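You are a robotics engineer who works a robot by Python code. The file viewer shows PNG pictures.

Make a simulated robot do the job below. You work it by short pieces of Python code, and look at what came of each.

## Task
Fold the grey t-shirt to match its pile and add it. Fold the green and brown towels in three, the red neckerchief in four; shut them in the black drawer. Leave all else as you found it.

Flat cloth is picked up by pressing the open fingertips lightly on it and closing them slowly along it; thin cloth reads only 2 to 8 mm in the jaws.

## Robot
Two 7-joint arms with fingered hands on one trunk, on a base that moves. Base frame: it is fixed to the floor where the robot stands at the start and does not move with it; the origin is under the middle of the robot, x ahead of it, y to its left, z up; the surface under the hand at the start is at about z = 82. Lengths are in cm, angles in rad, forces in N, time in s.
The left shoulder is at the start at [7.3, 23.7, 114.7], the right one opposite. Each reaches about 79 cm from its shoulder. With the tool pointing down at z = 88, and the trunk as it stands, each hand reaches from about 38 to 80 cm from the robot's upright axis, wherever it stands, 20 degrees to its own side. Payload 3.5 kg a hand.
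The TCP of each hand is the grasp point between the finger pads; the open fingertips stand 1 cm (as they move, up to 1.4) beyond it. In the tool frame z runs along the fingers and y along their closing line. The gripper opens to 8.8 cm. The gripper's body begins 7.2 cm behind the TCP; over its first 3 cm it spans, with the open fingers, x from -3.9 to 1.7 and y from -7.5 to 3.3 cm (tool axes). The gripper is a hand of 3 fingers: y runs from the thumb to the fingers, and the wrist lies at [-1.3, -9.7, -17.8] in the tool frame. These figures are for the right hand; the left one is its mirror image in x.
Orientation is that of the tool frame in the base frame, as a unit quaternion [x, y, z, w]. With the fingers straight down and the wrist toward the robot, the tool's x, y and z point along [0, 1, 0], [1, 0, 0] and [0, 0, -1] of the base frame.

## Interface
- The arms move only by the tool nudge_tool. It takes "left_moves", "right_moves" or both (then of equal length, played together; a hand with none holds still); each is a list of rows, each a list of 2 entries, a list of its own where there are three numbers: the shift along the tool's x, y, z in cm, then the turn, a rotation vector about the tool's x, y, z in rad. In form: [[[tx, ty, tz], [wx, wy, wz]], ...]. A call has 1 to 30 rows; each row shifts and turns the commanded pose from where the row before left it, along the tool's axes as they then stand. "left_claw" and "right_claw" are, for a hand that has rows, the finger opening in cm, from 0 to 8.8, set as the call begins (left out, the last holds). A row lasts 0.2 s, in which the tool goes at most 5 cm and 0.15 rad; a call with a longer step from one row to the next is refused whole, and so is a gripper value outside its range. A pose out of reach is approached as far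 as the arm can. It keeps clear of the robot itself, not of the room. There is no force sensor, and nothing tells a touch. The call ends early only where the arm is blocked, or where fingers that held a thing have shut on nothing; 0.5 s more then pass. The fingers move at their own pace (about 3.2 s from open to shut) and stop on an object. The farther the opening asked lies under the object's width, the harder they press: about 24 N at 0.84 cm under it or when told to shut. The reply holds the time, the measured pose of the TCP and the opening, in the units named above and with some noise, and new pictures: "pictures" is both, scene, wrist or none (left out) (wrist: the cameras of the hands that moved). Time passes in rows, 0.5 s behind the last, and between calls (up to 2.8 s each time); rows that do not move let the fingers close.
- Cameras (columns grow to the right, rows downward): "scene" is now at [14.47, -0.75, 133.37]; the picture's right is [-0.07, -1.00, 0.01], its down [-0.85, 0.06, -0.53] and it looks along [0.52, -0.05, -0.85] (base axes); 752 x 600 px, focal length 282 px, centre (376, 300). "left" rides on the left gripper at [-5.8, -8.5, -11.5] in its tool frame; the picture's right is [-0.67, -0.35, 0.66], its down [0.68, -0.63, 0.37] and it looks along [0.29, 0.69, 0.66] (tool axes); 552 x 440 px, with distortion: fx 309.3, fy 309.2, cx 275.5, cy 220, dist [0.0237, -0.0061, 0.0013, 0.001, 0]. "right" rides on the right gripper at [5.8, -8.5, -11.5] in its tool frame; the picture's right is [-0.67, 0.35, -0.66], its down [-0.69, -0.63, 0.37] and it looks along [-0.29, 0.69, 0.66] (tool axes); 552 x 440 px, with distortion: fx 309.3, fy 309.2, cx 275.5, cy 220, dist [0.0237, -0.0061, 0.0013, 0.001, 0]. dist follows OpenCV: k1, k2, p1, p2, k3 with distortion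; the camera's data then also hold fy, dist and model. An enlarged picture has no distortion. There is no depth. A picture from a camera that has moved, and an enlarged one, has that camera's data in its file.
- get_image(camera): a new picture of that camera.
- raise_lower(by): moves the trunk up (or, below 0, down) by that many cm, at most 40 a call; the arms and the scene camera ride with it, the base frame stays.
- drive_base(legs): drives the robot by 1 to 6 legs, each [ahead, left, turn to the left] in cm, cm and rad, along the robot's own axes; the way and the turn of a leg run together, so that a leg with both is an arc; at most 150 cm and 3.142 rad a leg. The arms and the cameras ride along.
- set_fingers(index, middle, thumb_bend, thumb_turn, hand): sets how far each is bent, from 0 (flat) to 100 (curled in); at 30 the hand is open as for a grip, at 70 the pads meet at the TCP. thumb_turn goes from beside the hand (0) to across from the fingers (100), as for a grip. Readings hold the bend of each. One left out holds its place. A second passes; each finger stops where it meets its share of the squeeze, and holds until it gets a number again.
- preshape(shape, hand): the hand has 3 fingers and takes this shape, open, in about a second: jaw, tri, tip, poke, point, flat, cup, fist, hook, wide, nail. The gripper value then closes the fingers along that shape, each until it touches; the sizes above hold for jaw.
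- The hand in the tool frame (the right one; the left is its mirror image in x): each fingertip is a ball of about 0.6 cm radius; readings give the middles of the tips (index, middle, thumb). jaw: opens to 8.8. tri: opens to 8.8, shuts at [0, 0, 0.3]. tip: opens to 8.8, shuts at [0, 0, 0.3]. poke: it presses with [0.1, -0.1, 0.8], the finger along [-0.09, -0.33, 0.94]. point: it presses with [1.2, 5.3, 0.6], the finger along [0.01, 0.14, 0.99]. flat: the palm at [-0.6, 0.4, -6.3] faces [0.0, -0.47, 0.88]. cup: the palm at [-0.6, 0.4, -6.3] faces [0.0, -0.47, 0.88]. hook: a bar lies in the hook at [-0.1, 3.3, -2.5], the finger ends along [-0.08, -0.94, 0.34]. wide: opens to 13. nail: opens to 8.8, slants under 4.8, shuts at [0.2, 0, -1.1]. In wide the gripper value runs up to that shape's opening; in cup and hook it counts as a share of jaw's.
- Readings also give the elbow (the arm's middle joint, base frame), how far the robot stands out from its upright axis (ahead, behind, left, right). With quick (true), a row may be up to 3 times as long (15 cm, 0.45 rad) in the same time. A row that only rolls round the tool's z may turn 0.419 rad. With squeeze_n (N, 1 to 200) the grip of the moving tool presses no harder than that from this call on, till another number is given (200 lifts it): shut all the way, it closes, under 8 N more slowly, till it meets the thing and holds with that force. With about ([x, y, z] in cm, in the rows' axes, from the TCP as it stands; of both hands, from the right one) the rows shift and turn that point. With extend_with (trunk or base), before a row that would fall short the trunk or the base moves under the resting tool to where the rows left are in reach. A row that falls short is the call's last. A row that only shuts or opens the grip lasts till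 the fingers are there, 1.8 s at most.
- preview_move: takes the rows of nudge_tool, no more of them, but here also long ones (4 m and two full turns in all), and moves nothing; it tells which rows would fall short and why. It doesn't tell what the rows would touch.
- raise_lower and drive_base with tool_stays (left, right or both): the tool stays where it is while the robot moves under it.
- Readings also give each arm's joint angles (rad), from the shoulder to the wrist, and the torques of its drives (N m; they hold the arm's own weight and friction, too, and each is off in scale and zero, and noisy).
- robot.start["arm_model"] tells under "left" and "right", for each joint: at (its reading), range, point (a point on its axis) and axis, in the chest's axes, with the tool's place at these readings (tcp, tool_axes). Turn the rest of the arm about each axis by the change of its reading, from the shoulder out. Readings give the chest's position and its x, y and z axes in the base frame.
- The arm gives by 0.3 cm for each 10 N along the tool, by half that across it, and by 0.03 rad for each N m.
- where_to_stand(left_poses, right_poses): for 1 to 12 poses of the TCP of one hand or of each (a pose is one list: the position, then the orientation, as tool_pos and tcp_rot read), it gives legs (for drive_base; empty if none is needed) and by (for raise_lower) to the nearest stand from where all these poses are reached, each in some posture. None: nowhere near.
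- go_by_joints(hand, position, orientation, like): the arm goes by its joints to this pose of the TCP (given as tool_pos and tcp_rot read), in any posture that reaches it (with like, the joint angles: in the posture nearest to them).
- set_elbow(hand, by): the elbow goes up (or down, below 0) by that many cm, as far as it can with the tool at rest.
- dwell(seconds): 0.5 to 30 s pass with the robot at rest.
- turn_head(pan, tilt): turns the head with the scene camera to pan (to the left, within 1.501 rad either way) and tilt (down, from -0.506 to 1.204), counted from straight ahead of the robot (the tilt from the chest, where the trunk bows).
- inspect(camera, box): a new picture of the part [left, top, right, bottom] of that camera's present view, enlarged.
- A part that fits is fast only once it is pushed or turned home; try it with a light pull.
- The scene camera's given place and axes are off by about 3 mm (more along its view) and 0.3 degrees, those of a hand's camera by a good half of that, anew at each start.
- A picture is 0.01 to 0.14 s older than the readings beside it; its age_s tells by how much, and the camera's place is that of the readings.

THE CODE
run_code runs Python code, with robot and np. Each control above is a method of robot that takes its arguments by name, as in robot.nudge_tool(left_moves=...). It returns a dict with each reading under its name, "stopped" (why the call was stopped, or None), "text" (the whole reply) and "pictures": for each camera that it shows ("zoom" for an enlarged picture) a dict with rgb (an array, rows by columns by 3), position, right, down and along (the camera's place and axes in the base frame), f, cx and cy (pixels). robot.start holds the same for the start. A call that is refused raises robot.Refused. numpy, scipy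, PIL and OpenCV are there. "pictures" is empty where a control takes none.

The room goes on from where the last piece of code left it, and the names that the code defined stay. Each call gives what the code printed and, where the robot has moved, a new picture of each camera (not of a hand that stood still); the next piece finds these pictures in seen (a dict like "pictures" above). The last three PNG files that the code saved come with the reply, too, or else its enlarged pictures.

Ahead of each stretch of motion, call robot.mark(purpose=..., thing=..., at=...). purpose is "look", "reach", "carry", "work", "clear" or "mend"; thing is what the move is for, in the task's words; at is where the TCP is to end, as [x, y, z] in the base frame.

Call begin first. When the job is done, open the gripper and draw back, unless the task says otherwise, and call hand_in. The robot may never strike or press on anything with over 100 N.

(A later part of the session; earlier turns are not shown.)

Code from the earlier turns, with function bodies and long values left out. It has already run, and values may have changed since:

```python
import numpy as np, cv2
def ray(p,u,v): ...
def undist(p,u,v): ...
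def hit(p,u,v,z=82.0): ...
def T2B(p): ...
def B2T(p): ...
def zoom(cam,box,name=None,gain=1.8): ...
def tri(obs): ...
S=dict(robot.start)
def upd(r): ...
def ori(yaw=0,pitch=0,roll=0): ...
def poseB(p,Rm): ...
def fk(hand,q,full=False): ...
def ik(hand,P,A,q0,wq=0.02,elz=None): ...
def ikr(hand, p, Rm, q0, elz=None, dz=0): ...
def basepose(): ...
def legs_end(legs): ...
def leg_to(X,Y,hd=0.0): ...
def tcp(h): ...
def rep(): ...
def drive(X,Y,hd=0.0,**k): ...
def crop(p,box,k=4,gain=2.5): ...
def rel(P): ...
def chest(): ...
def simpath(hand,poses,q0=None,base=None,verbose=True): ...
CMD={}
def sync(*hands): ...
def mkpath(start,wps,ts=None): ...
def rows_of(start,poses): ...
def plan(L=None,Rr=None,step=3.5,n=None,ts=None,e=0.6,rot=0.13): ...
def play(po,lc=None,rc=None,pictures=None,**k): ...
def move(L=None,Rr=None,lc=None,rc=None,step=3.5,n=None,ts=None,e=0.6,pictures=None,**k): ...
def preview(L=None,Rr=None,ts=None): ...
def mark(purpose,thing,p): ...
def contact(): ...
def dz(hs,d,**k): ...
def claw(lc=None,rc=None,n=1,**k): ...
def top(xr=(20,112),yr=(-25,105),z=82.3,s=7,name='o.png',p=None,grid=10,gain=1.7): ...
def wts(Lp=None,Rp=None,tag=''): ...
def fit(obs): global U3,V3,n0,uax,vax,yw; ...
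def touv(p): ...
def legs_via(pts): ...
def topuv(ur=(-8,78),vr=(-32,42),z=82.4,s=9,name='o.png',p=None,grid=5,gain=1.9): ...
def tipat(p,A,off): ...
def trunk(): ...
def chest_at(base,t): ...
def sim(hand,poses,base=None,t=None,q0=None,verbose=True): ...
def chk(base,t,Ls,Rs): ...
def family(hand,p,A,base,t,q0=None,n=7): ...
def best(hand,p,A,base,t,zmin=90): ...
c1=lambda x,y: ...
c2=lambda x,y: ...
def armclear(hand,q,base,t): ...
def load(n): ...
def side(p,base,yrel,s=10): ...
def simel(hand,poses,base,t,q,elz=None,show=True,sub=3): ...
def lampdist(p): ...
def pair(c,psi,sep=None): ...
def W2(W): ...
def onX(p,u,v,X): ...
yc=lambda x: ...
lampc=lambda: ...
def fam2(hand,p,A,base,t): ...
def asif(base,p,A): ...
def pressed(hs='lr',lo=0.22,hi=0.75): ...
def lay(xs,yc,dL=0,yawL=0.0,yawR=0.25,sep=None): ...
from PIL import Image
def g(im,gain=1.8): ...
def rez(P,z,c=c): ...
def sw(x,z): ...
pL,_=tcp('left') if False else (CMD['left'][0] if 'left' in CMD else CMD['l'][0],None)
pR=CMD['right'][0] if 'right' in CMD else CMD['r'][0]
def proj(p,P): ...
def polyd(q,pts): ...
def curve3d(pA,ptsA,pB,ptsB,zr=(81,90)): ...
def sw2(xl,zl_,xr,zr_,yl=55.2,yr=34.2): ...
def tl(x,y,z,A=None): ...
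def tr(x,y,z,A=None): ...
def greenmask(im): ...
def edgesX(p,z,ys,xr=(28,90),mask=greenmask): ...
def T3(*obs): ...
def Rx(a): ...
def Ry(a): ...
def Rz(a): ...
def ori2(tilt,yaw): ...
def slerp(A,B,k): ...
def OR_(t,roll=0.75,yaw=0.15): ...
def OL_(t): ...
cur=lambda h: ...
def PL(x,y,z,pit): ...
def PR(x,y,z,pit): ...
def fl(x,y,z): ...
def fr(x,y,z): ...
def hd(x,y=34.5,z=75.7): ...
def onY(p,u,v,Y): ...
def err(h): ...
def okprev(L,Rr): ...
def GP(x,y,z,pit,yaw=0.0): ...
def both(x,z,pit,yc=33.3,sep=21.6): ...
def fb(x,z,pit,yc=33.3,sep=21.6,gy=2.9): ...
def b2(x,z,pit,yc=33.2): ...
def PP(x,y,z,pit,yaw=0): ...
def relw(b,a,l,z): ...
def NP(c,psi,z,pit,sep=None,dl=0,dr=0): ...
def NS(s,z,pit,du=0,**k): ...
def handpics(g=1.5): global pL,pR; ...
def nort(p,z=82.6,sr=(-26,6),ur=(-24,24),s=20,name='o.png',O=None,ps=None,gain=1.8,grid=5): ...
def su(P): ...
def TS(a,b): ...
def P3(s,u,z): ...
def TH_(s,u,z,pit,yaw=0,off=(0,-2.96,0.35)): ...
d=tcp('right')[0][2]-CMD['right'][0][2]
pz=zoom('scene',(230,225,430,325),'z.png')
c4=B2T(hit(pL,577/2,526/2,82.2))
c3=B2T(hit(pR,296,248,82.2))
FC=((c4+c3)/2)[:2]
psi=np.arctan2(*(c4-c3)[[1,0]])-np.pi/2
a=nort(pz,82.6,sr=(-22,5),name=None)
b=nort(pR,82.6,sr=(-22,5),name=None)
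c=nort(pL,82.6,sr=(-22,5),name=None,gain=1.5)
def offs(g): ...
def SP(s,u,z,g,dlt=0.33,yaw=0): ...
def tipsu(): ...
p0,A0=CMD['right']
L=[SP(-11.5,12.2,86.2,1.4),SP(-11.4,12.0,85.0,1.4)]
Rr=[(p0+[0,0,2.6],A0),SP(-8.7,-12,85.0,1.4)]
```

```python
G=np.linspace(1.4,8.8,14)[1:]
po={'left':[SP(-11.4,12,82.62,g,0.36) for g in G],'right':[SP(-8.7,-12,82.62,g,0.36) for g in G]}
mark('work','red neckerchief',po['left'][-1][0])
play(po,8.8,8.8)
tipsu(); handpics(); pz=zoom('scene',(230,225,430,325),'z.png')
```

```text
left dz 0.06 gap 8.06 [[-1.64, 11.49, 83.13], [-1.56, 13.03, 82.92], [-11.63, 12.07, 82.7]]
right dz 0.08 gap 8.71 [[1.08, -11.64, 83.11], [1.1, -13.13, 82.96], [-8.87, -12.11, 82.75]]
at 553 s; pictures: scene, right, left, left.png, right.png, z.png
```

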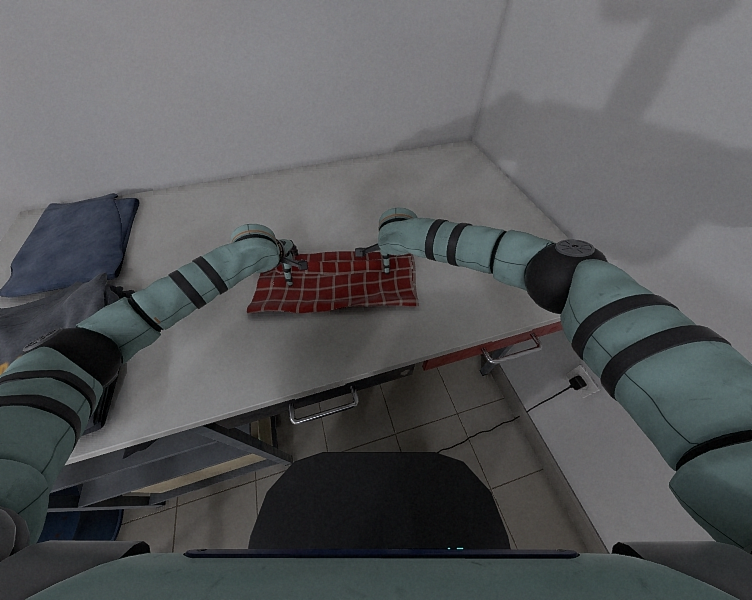

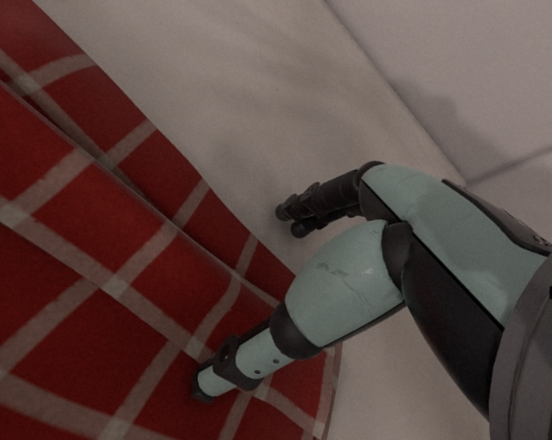

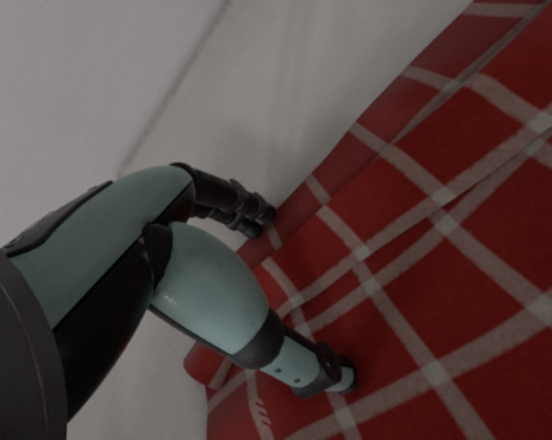

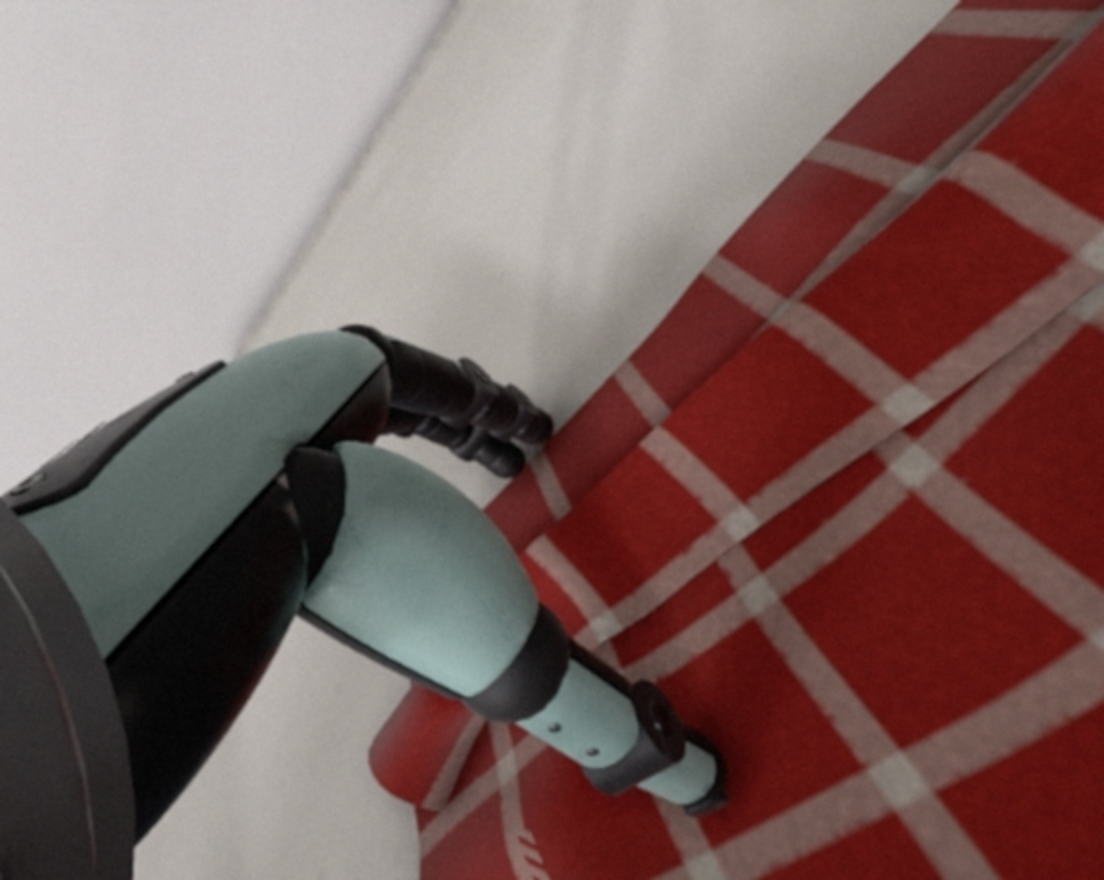

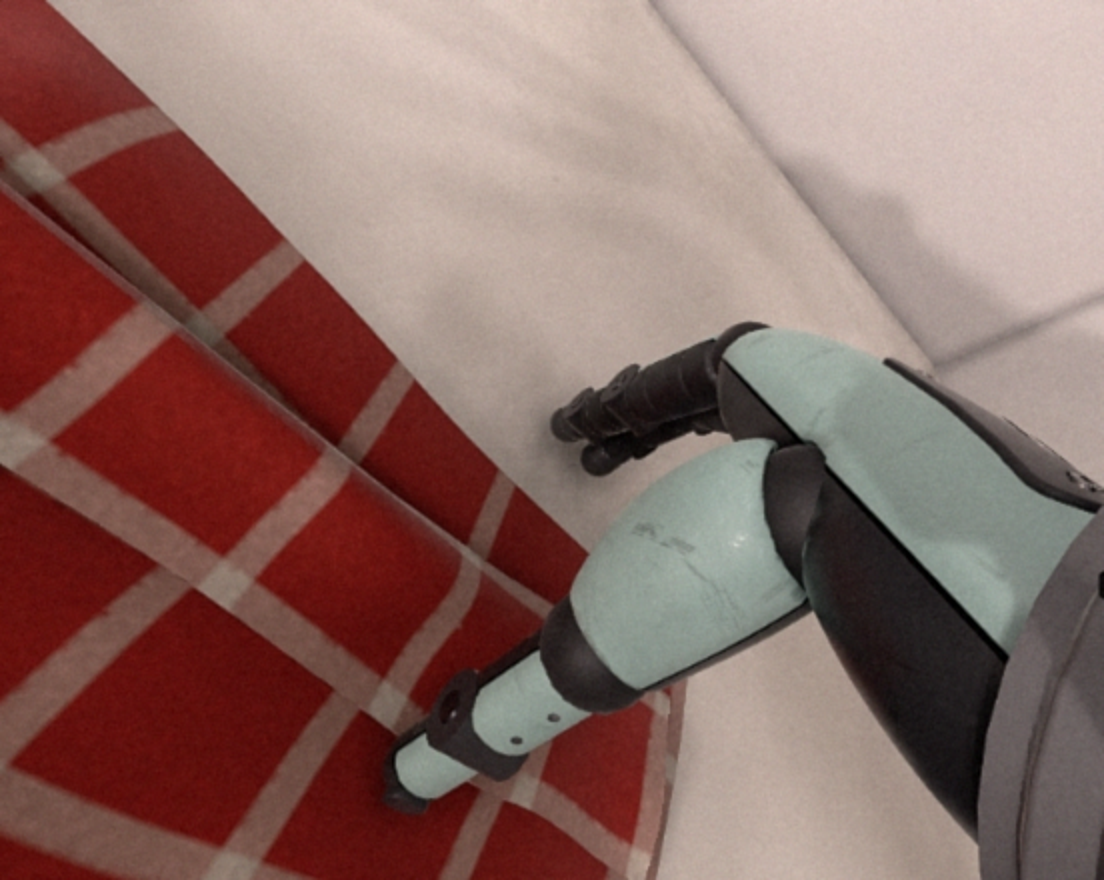

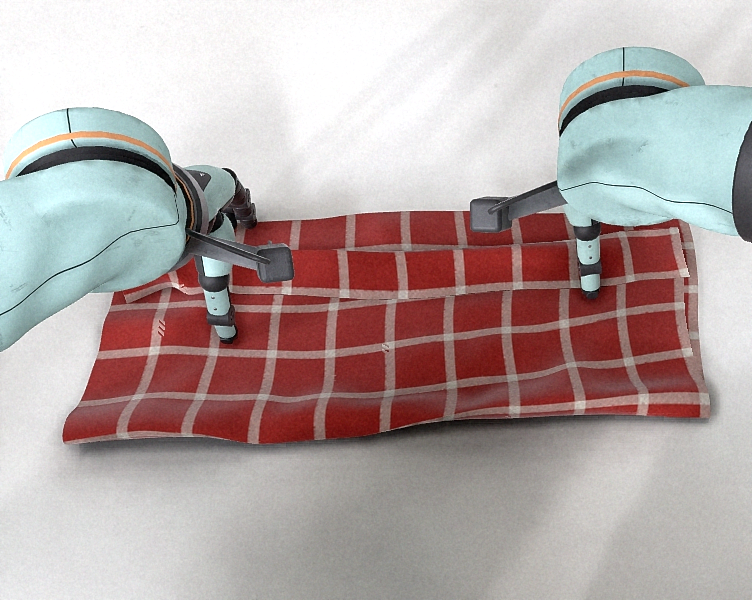

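```python
a=nort(pz,82.5,sr=(-22,5),name=None); b=nort(pR,82.5,sr=(-16,4),ur=(-24,0),s=24,name=None); c=nort(pL,82.5,sr=(-16,4),ur=(0,24),s=24,name=None,gain=1.7)
Image.fromarray(a).save('o.png'); Image.fromarray(np.hstack([c,b])).save('right.png')
zs=zoom('scene',(375,240,425,280),'z.png')
```

```text
at 555 s; pictures: o.png, right.png, z.png
```

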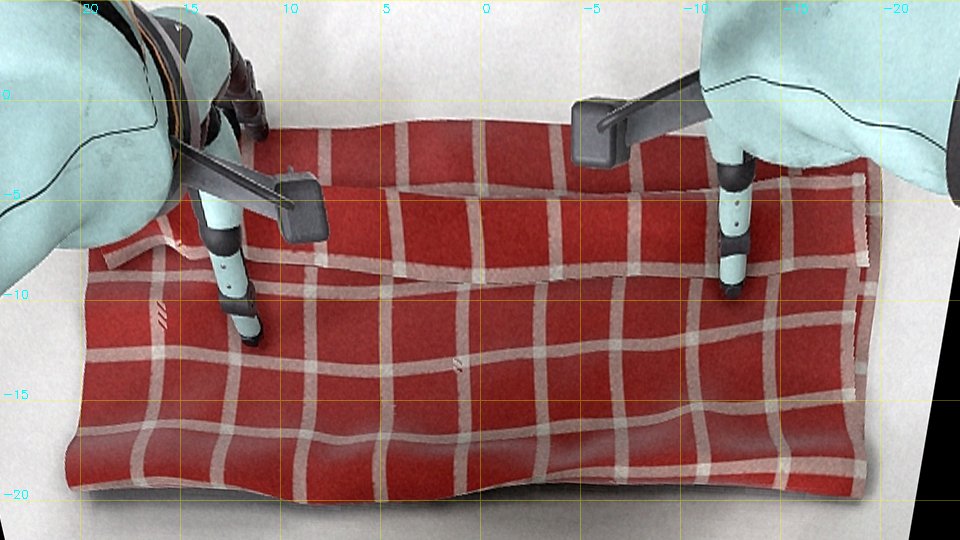

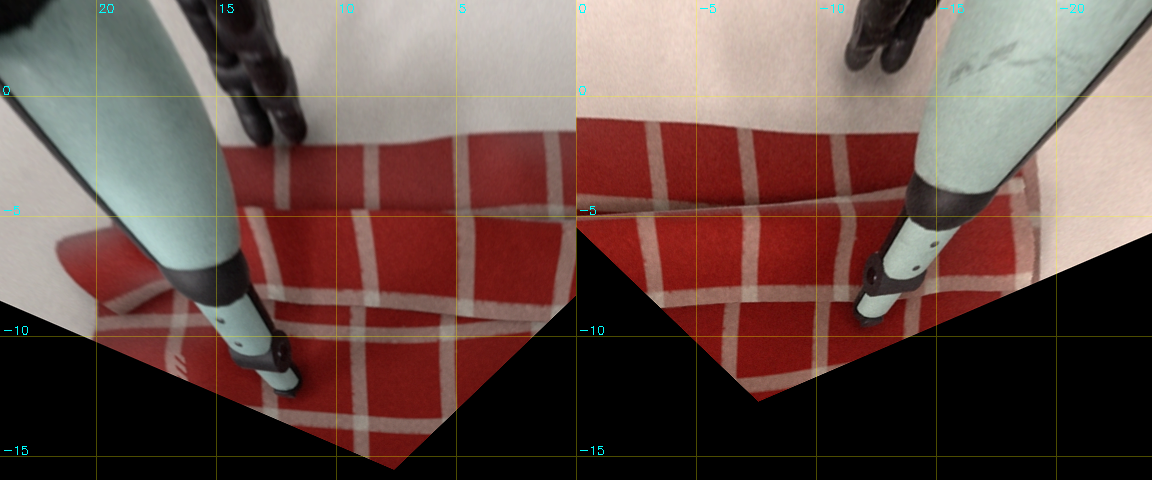

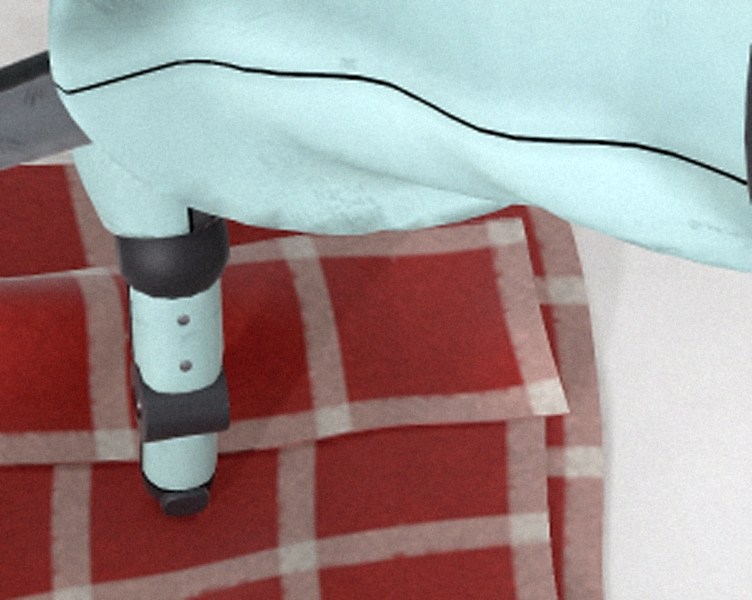

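```python
def CP(s,u,z,pit,yaw=0): return (P3(s,u,z),ori(psi+yaw,pit))
pl,Al=CMD['left']; pr,Ar=CMD['right']
mark('mend','red neckerchief',P3(-10.9,12,82.9))
move([(pl+[0,0,2.0],Al)],[(pr+[0,0,2.0],Ar)],step=1.0)
move([CP(-9.5,12,85.4,0.03),CP(-10.9,12,84.8,0.03)],[CP(-8.5,-12,85.4,0.03),CP(-11.1,-12,84.8,0.03)],lc=1.4,rc=1.4,n=14)
move([CP(-10.9,12,82.88,0.03)],[CP(-11.1,-12,82.92,0.03)],step=0.6)
tipsu(); handpics()
```

```text
left dz 0.21 gap 1.33 [[-9.83, 11.48, 82.86], [-9.78, 12.85, 82.8], [-12.41, 11.99, 82.81]]
right dz 0.13 gap 1.58 [[-9.95, -11.68, 82.77], [-10.01, -13.07, 82.76], [-12.55, -12.18, 82.86]]
at 560 s; pictures: scene, right, left, left.png, right.png
```

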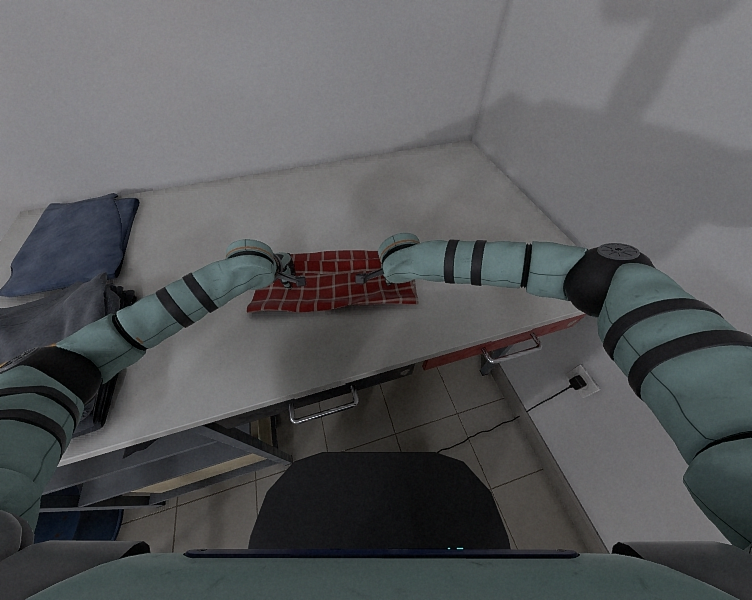

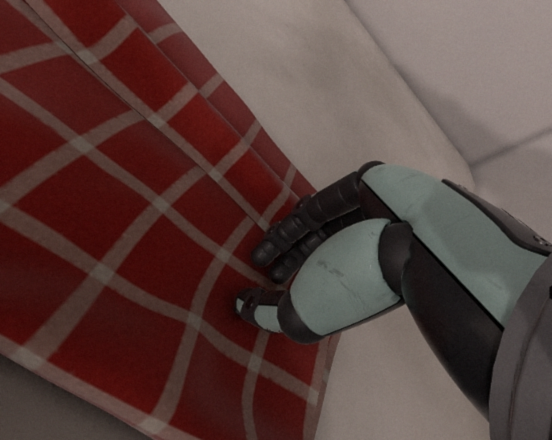

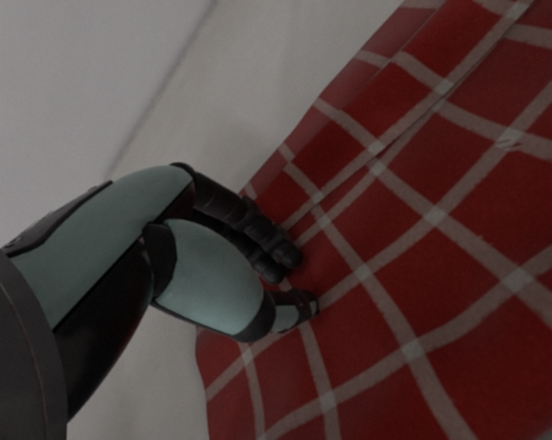

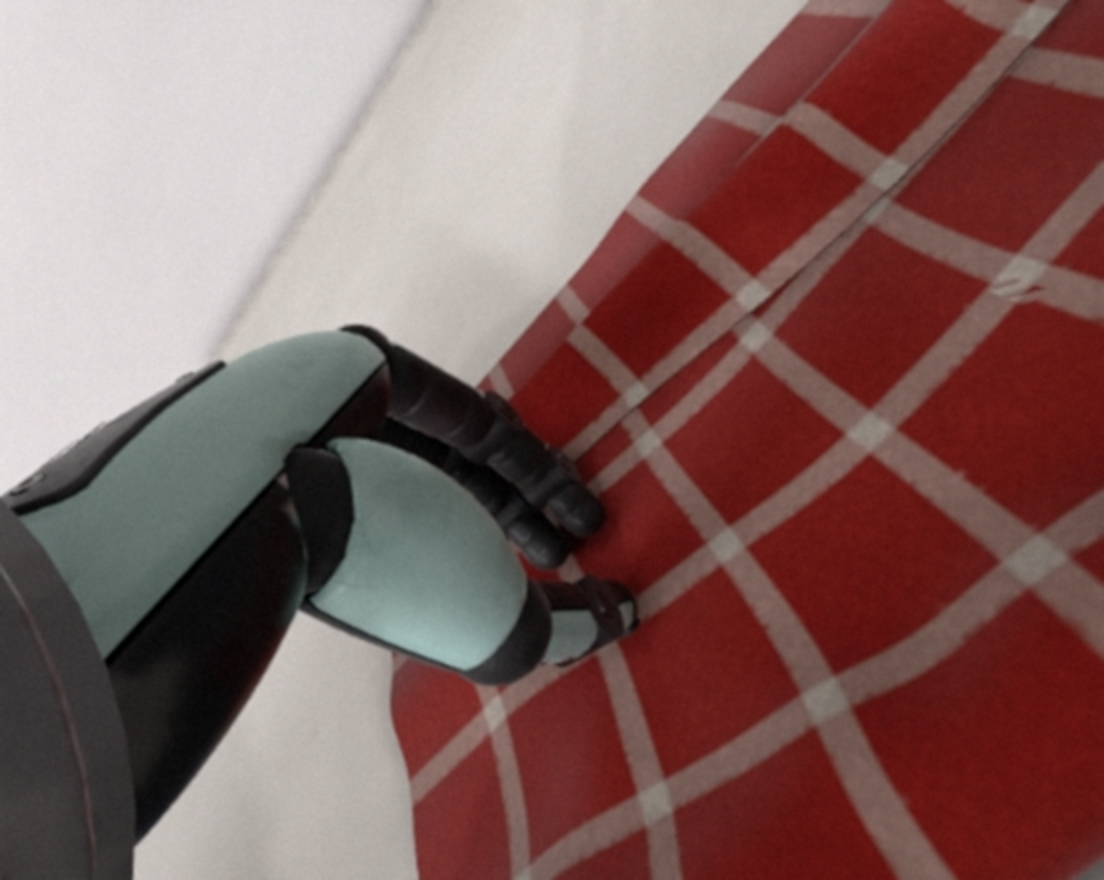

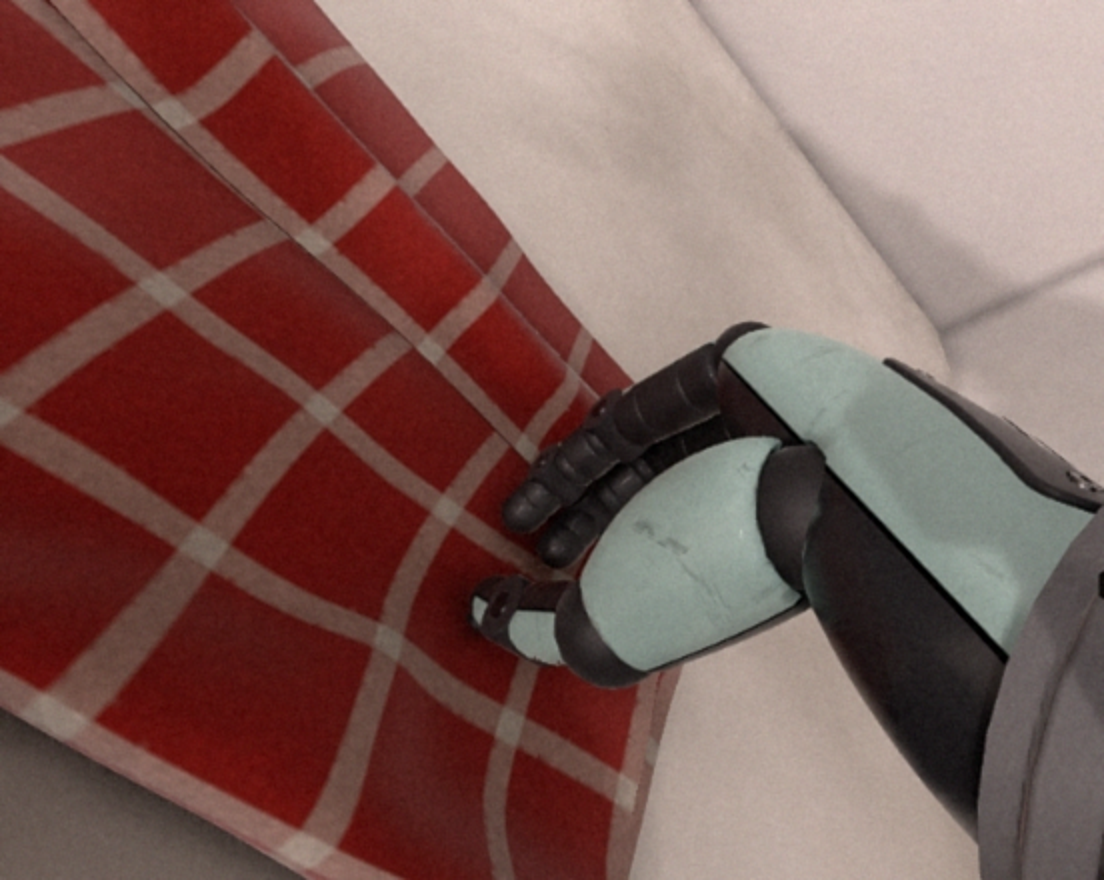

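```python
print(S['left_fingertips'],S['right_fingertips'])
mark('work','red neckerchief',P3(-10.9,12,82.9))
move([CP(-10.9,12,82.88,0.075)],[CP(-11.1,-12,82.93,0.10)],n=1)
tipsu()
move([CP(-10.7,12,82.92,0.05)],[CP(-10.9,-12,82.97,0.06)],lc=4.8,rc=4.8,n=4)
tipsu(); handpics(); print(S['left_fingertips'],S['right_fingertips'])
```

```text
[[-0.47, 1.2, 0.27], [0.9, 1.25, 0.34], [0.03, -1.38, 0.23]] [[0.45, 1.32, 0.32], [-0.94, 1.26, 0.33], [-0.05, -1.28, 0.15]]
left dz 0.24 gap 1.46 [[-9.87, 11.46, 82.94], [-9.81, 12.83, 82.88], [-12.44, 11.96, 82.78]]
right dz 0.27 gap 1.36 [[-9.87, -11.67, 83.01], [-9.93, -13.06, 83.0], [-12.48, -12.13, 82.85]]
left dz 0.03 gap 3.01 [[-9.18, 11.37, 82.78], [-8.6, 12.89, 82.86], [-12.09, 11.78, 82.79]]
right dz -0.11 gap 3.01 [[-9.52, -11.64, 82.84], [-8.76, -13.09, 82.76], [-12.02, -11.92, 82.78]]
[[-0.52, 1.53, 0.24], [1.0, 2.11, 0.19], [-0.12, -1.38, 0.1]] [[0.51, 1.43, 0.11], [-0.94, 2.19, 0.23], [0.23, -1.07, 0.02]]
at 564 s; pictures: scene, right, left, left.png, right.png
```

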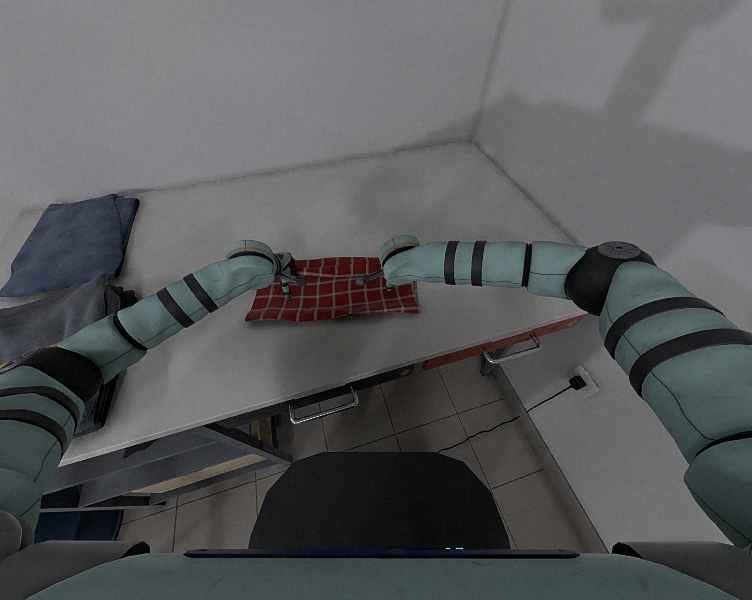

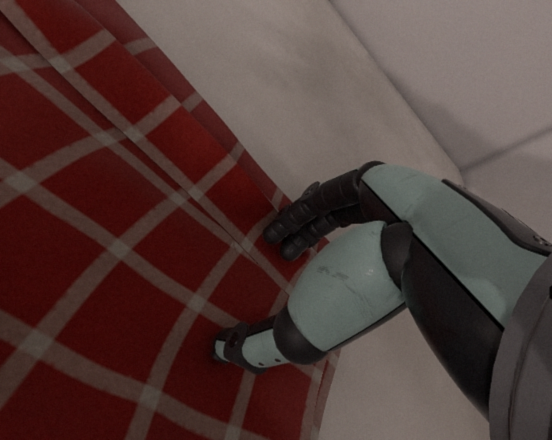

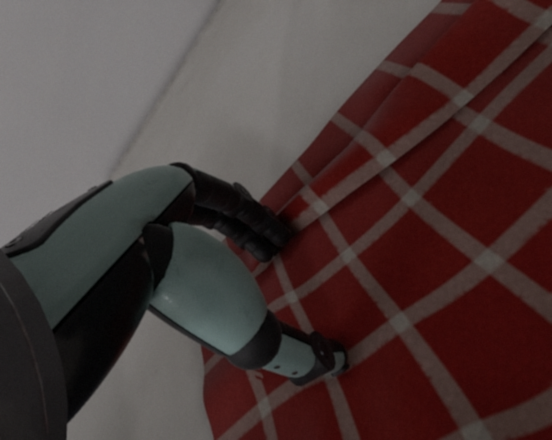

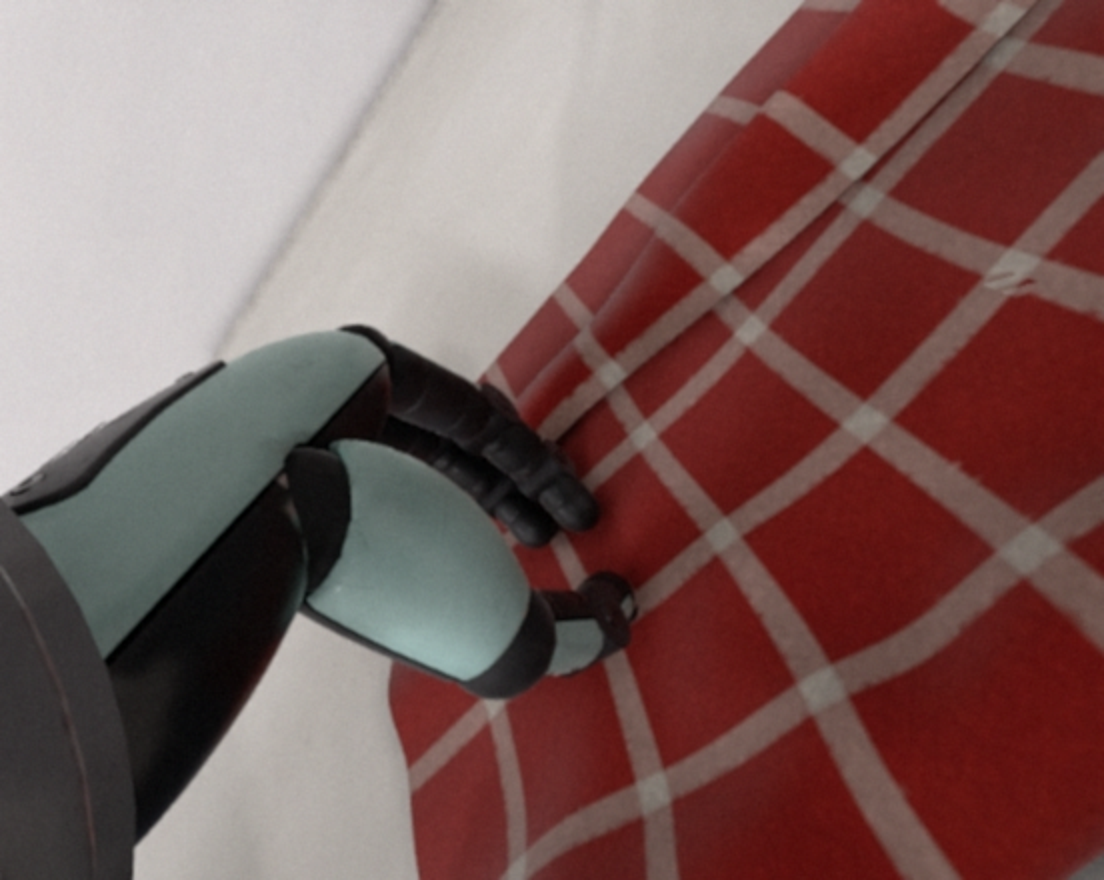

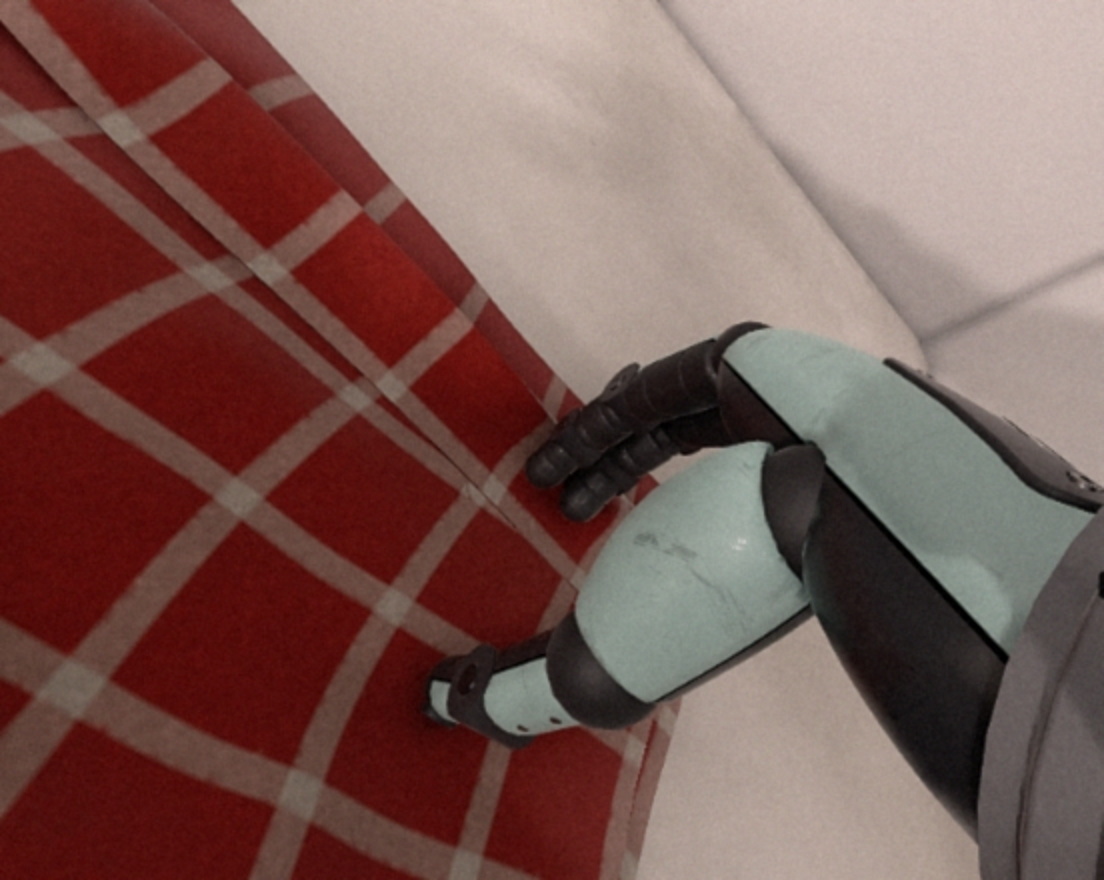

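```python
upd(robot.dwell(seconds=0.5)); tipsu(); handpics()
b=nort(pR,82.5,sr=(-18,2),ur=(-24,0),s=24,name=None); c=nort(pL,82.5,sr=(-18,2),ur=(0,24),s=24,name=None,gain=1.7)
pz=zoom('scene',(230,230,430,330),None); a=nort(pz,82.5,sr=(-25,2),s=24,name=None)
Image.fromarray(np.vstack([a,np.hstack([c,b])])).save('o.png')
```

```text
left dz 0.22 gap 4.93 [[-7.96, 11.36, 82.95], [-7.87, 12.94, 82.96], [-14.15, 11.94, 82.74]]
right dz 0.23 gap 5.08 [[-8.07, -11.59, 83.02], [-8.06, -13.02, 83.07], [-14.44, -12.17, 82.81]]
at 565 s; pictures: scene, right, left, left.png, right.png, o.png
```

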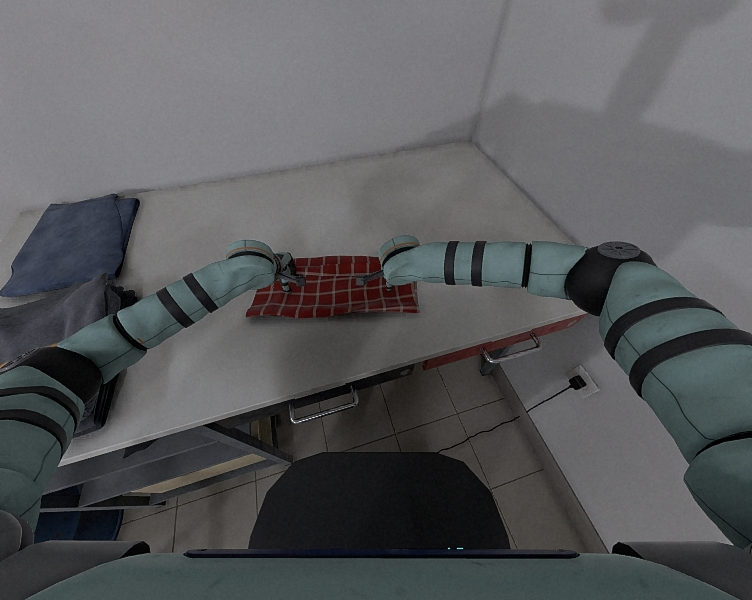

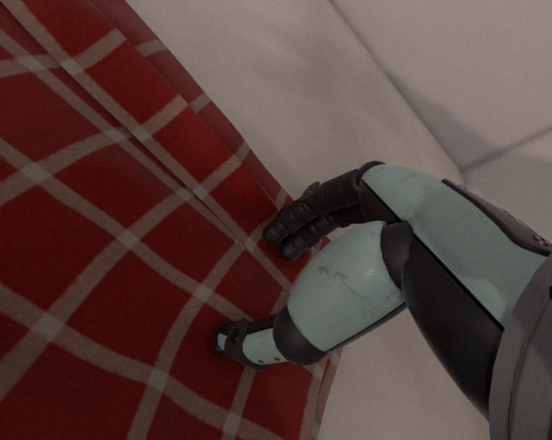

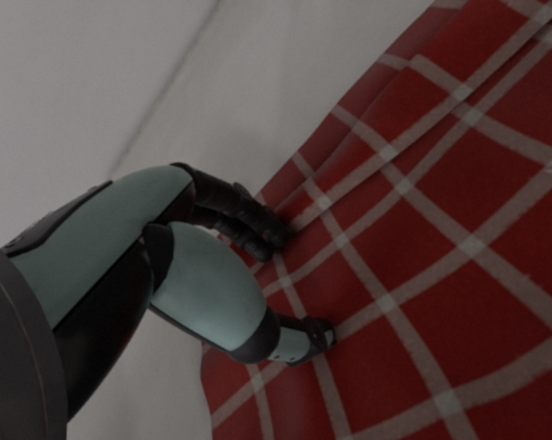

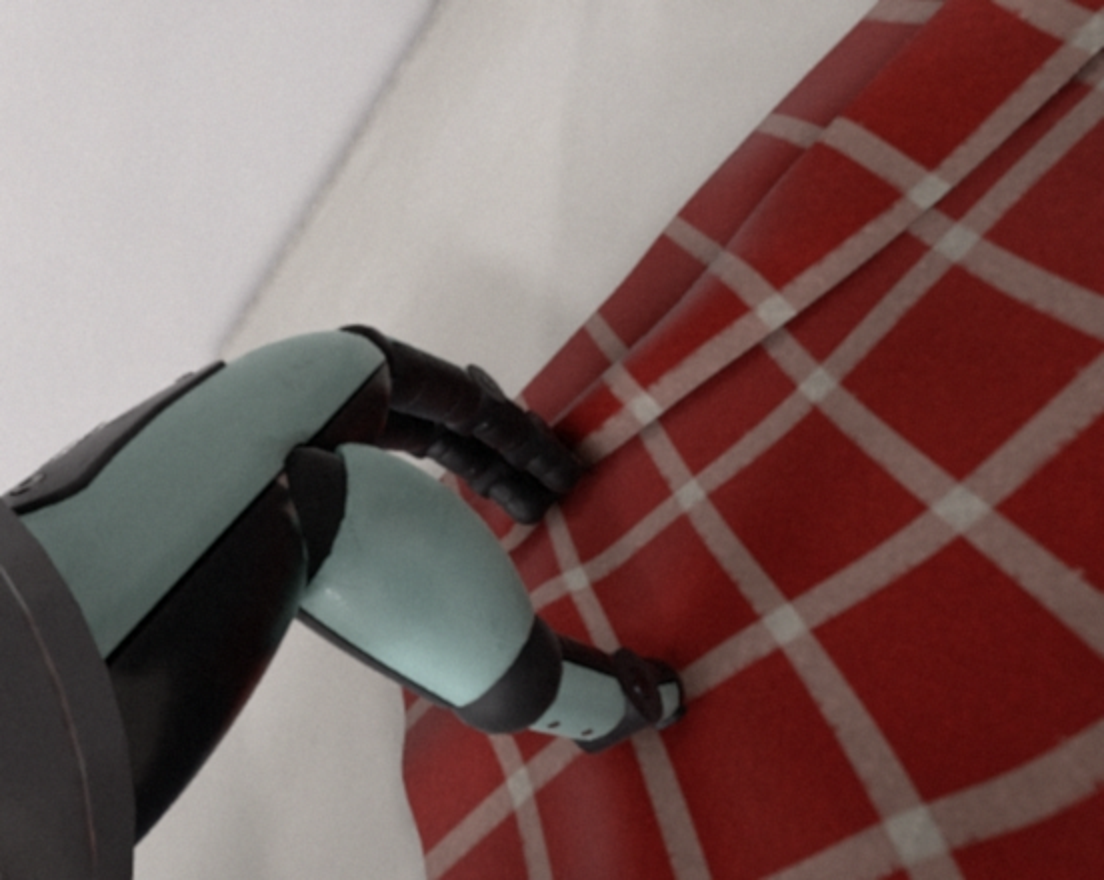

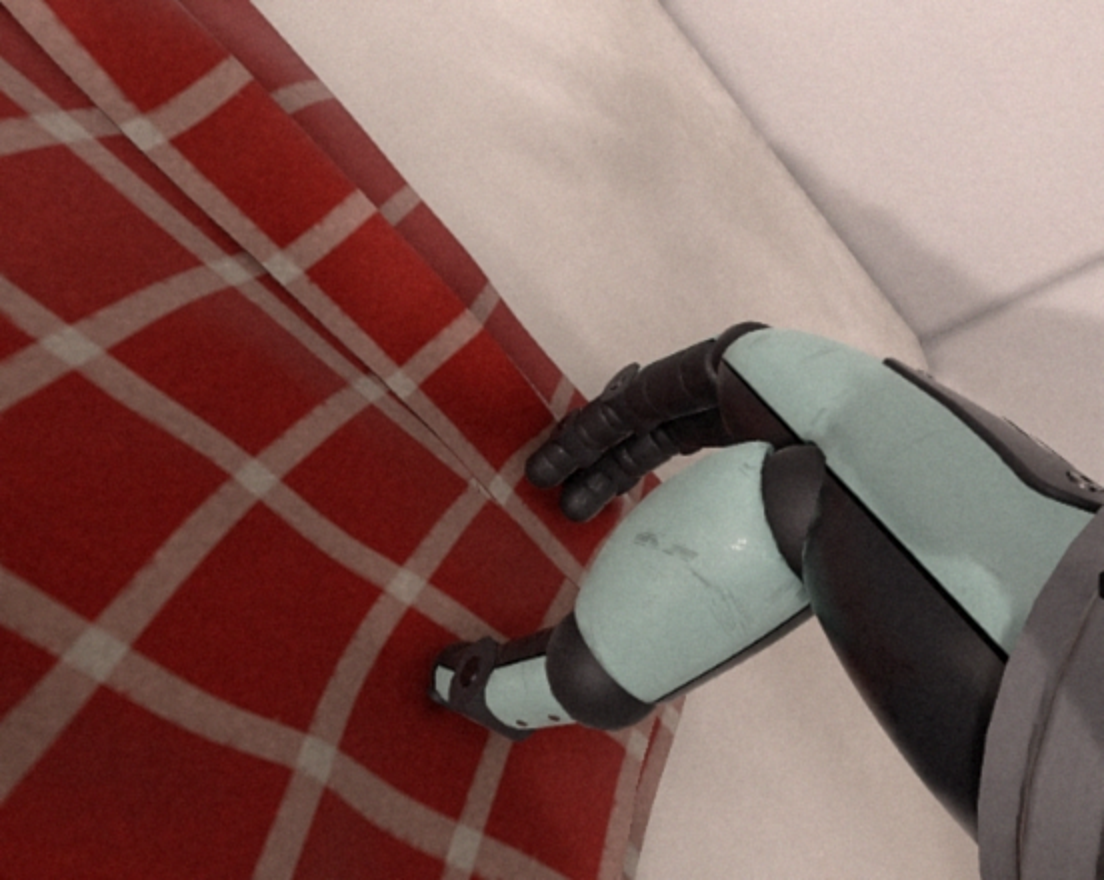

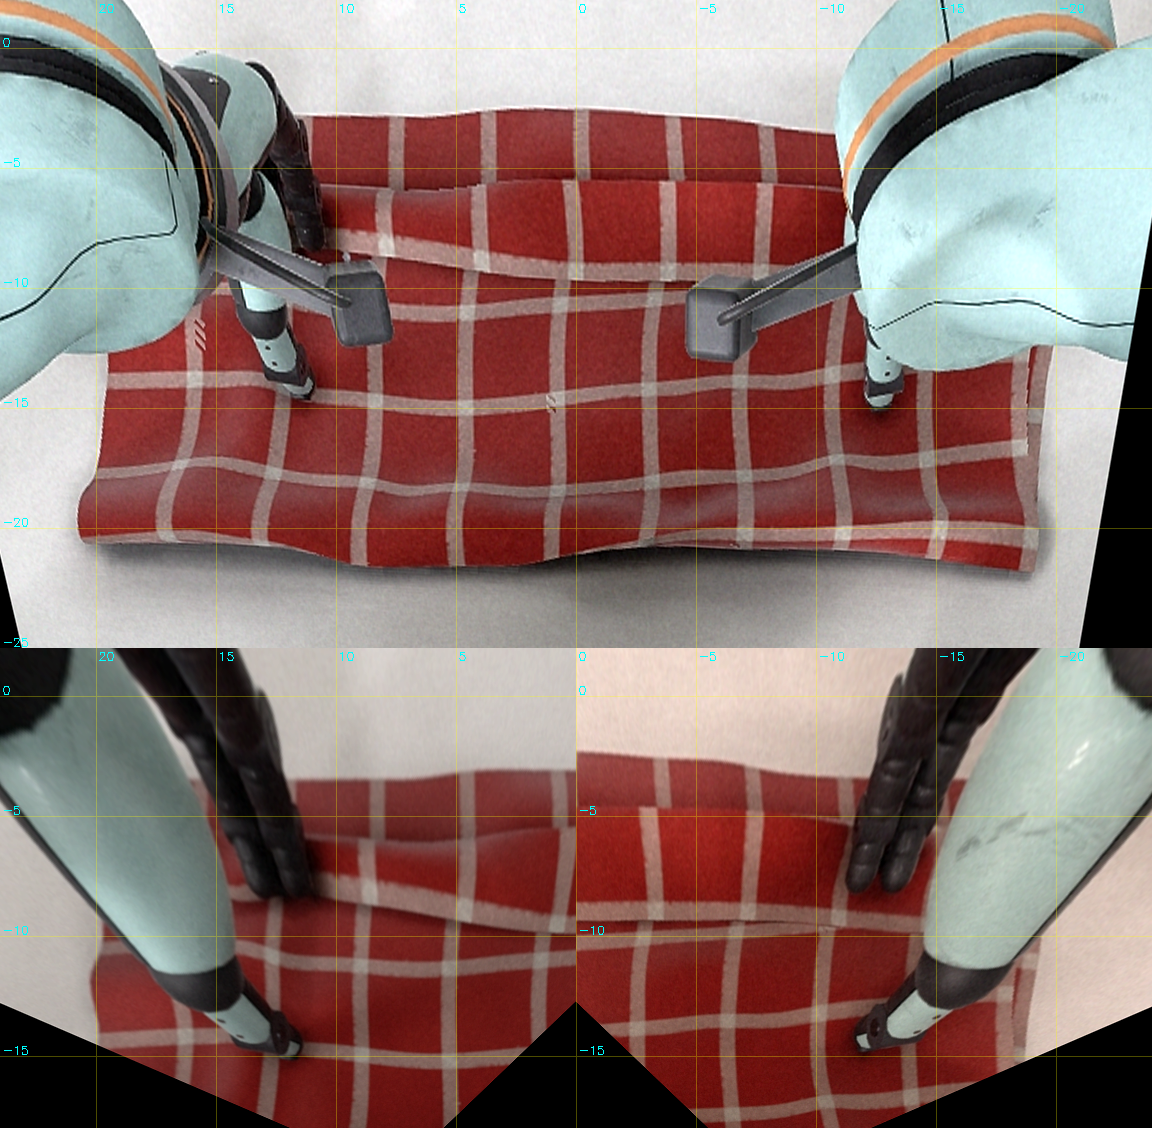

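```python
move([CP(-10.4,12,82.79,0.037)],[CP(-10.6,-12,82.82,0.032)],lc=8.8,rc=8.8,n=3)
upd(robot.dwell(seconds=1.0)); tipsu(); handpics()
def three():
    global pz
    b=nort(pR,82.5,sr=(-18,2),ur=(-24,0),s=24,name=None); c=nort(pL,82.5,sr=(-18,2),ur=(0,24),s=24,name=None,gain=1.7)
    pz=zoom('scene',(230,230,430,340),None); a=nort(pz,82.5,sr=(-27,2),s=24,name=None)
    Image.fromarray(np.vstack([a,np.hstack([c,b])])).save('o.png')
three()
```

```text
left dz 0.16 gap 8.59 [[-5.62, 11.35, 82.96], [-5.58, 12.77, 82.74], [-15.59, 11.88, 82.63]]
right dz 0.13 gap 8.21 [[-5.91, -11.63, 82.92], [-5.74, -13.14, 82.83], [-15.74, -12.18, 82.74]]
at 567 s; pictures: scene, right, left, left.png, right.png, o.png
```

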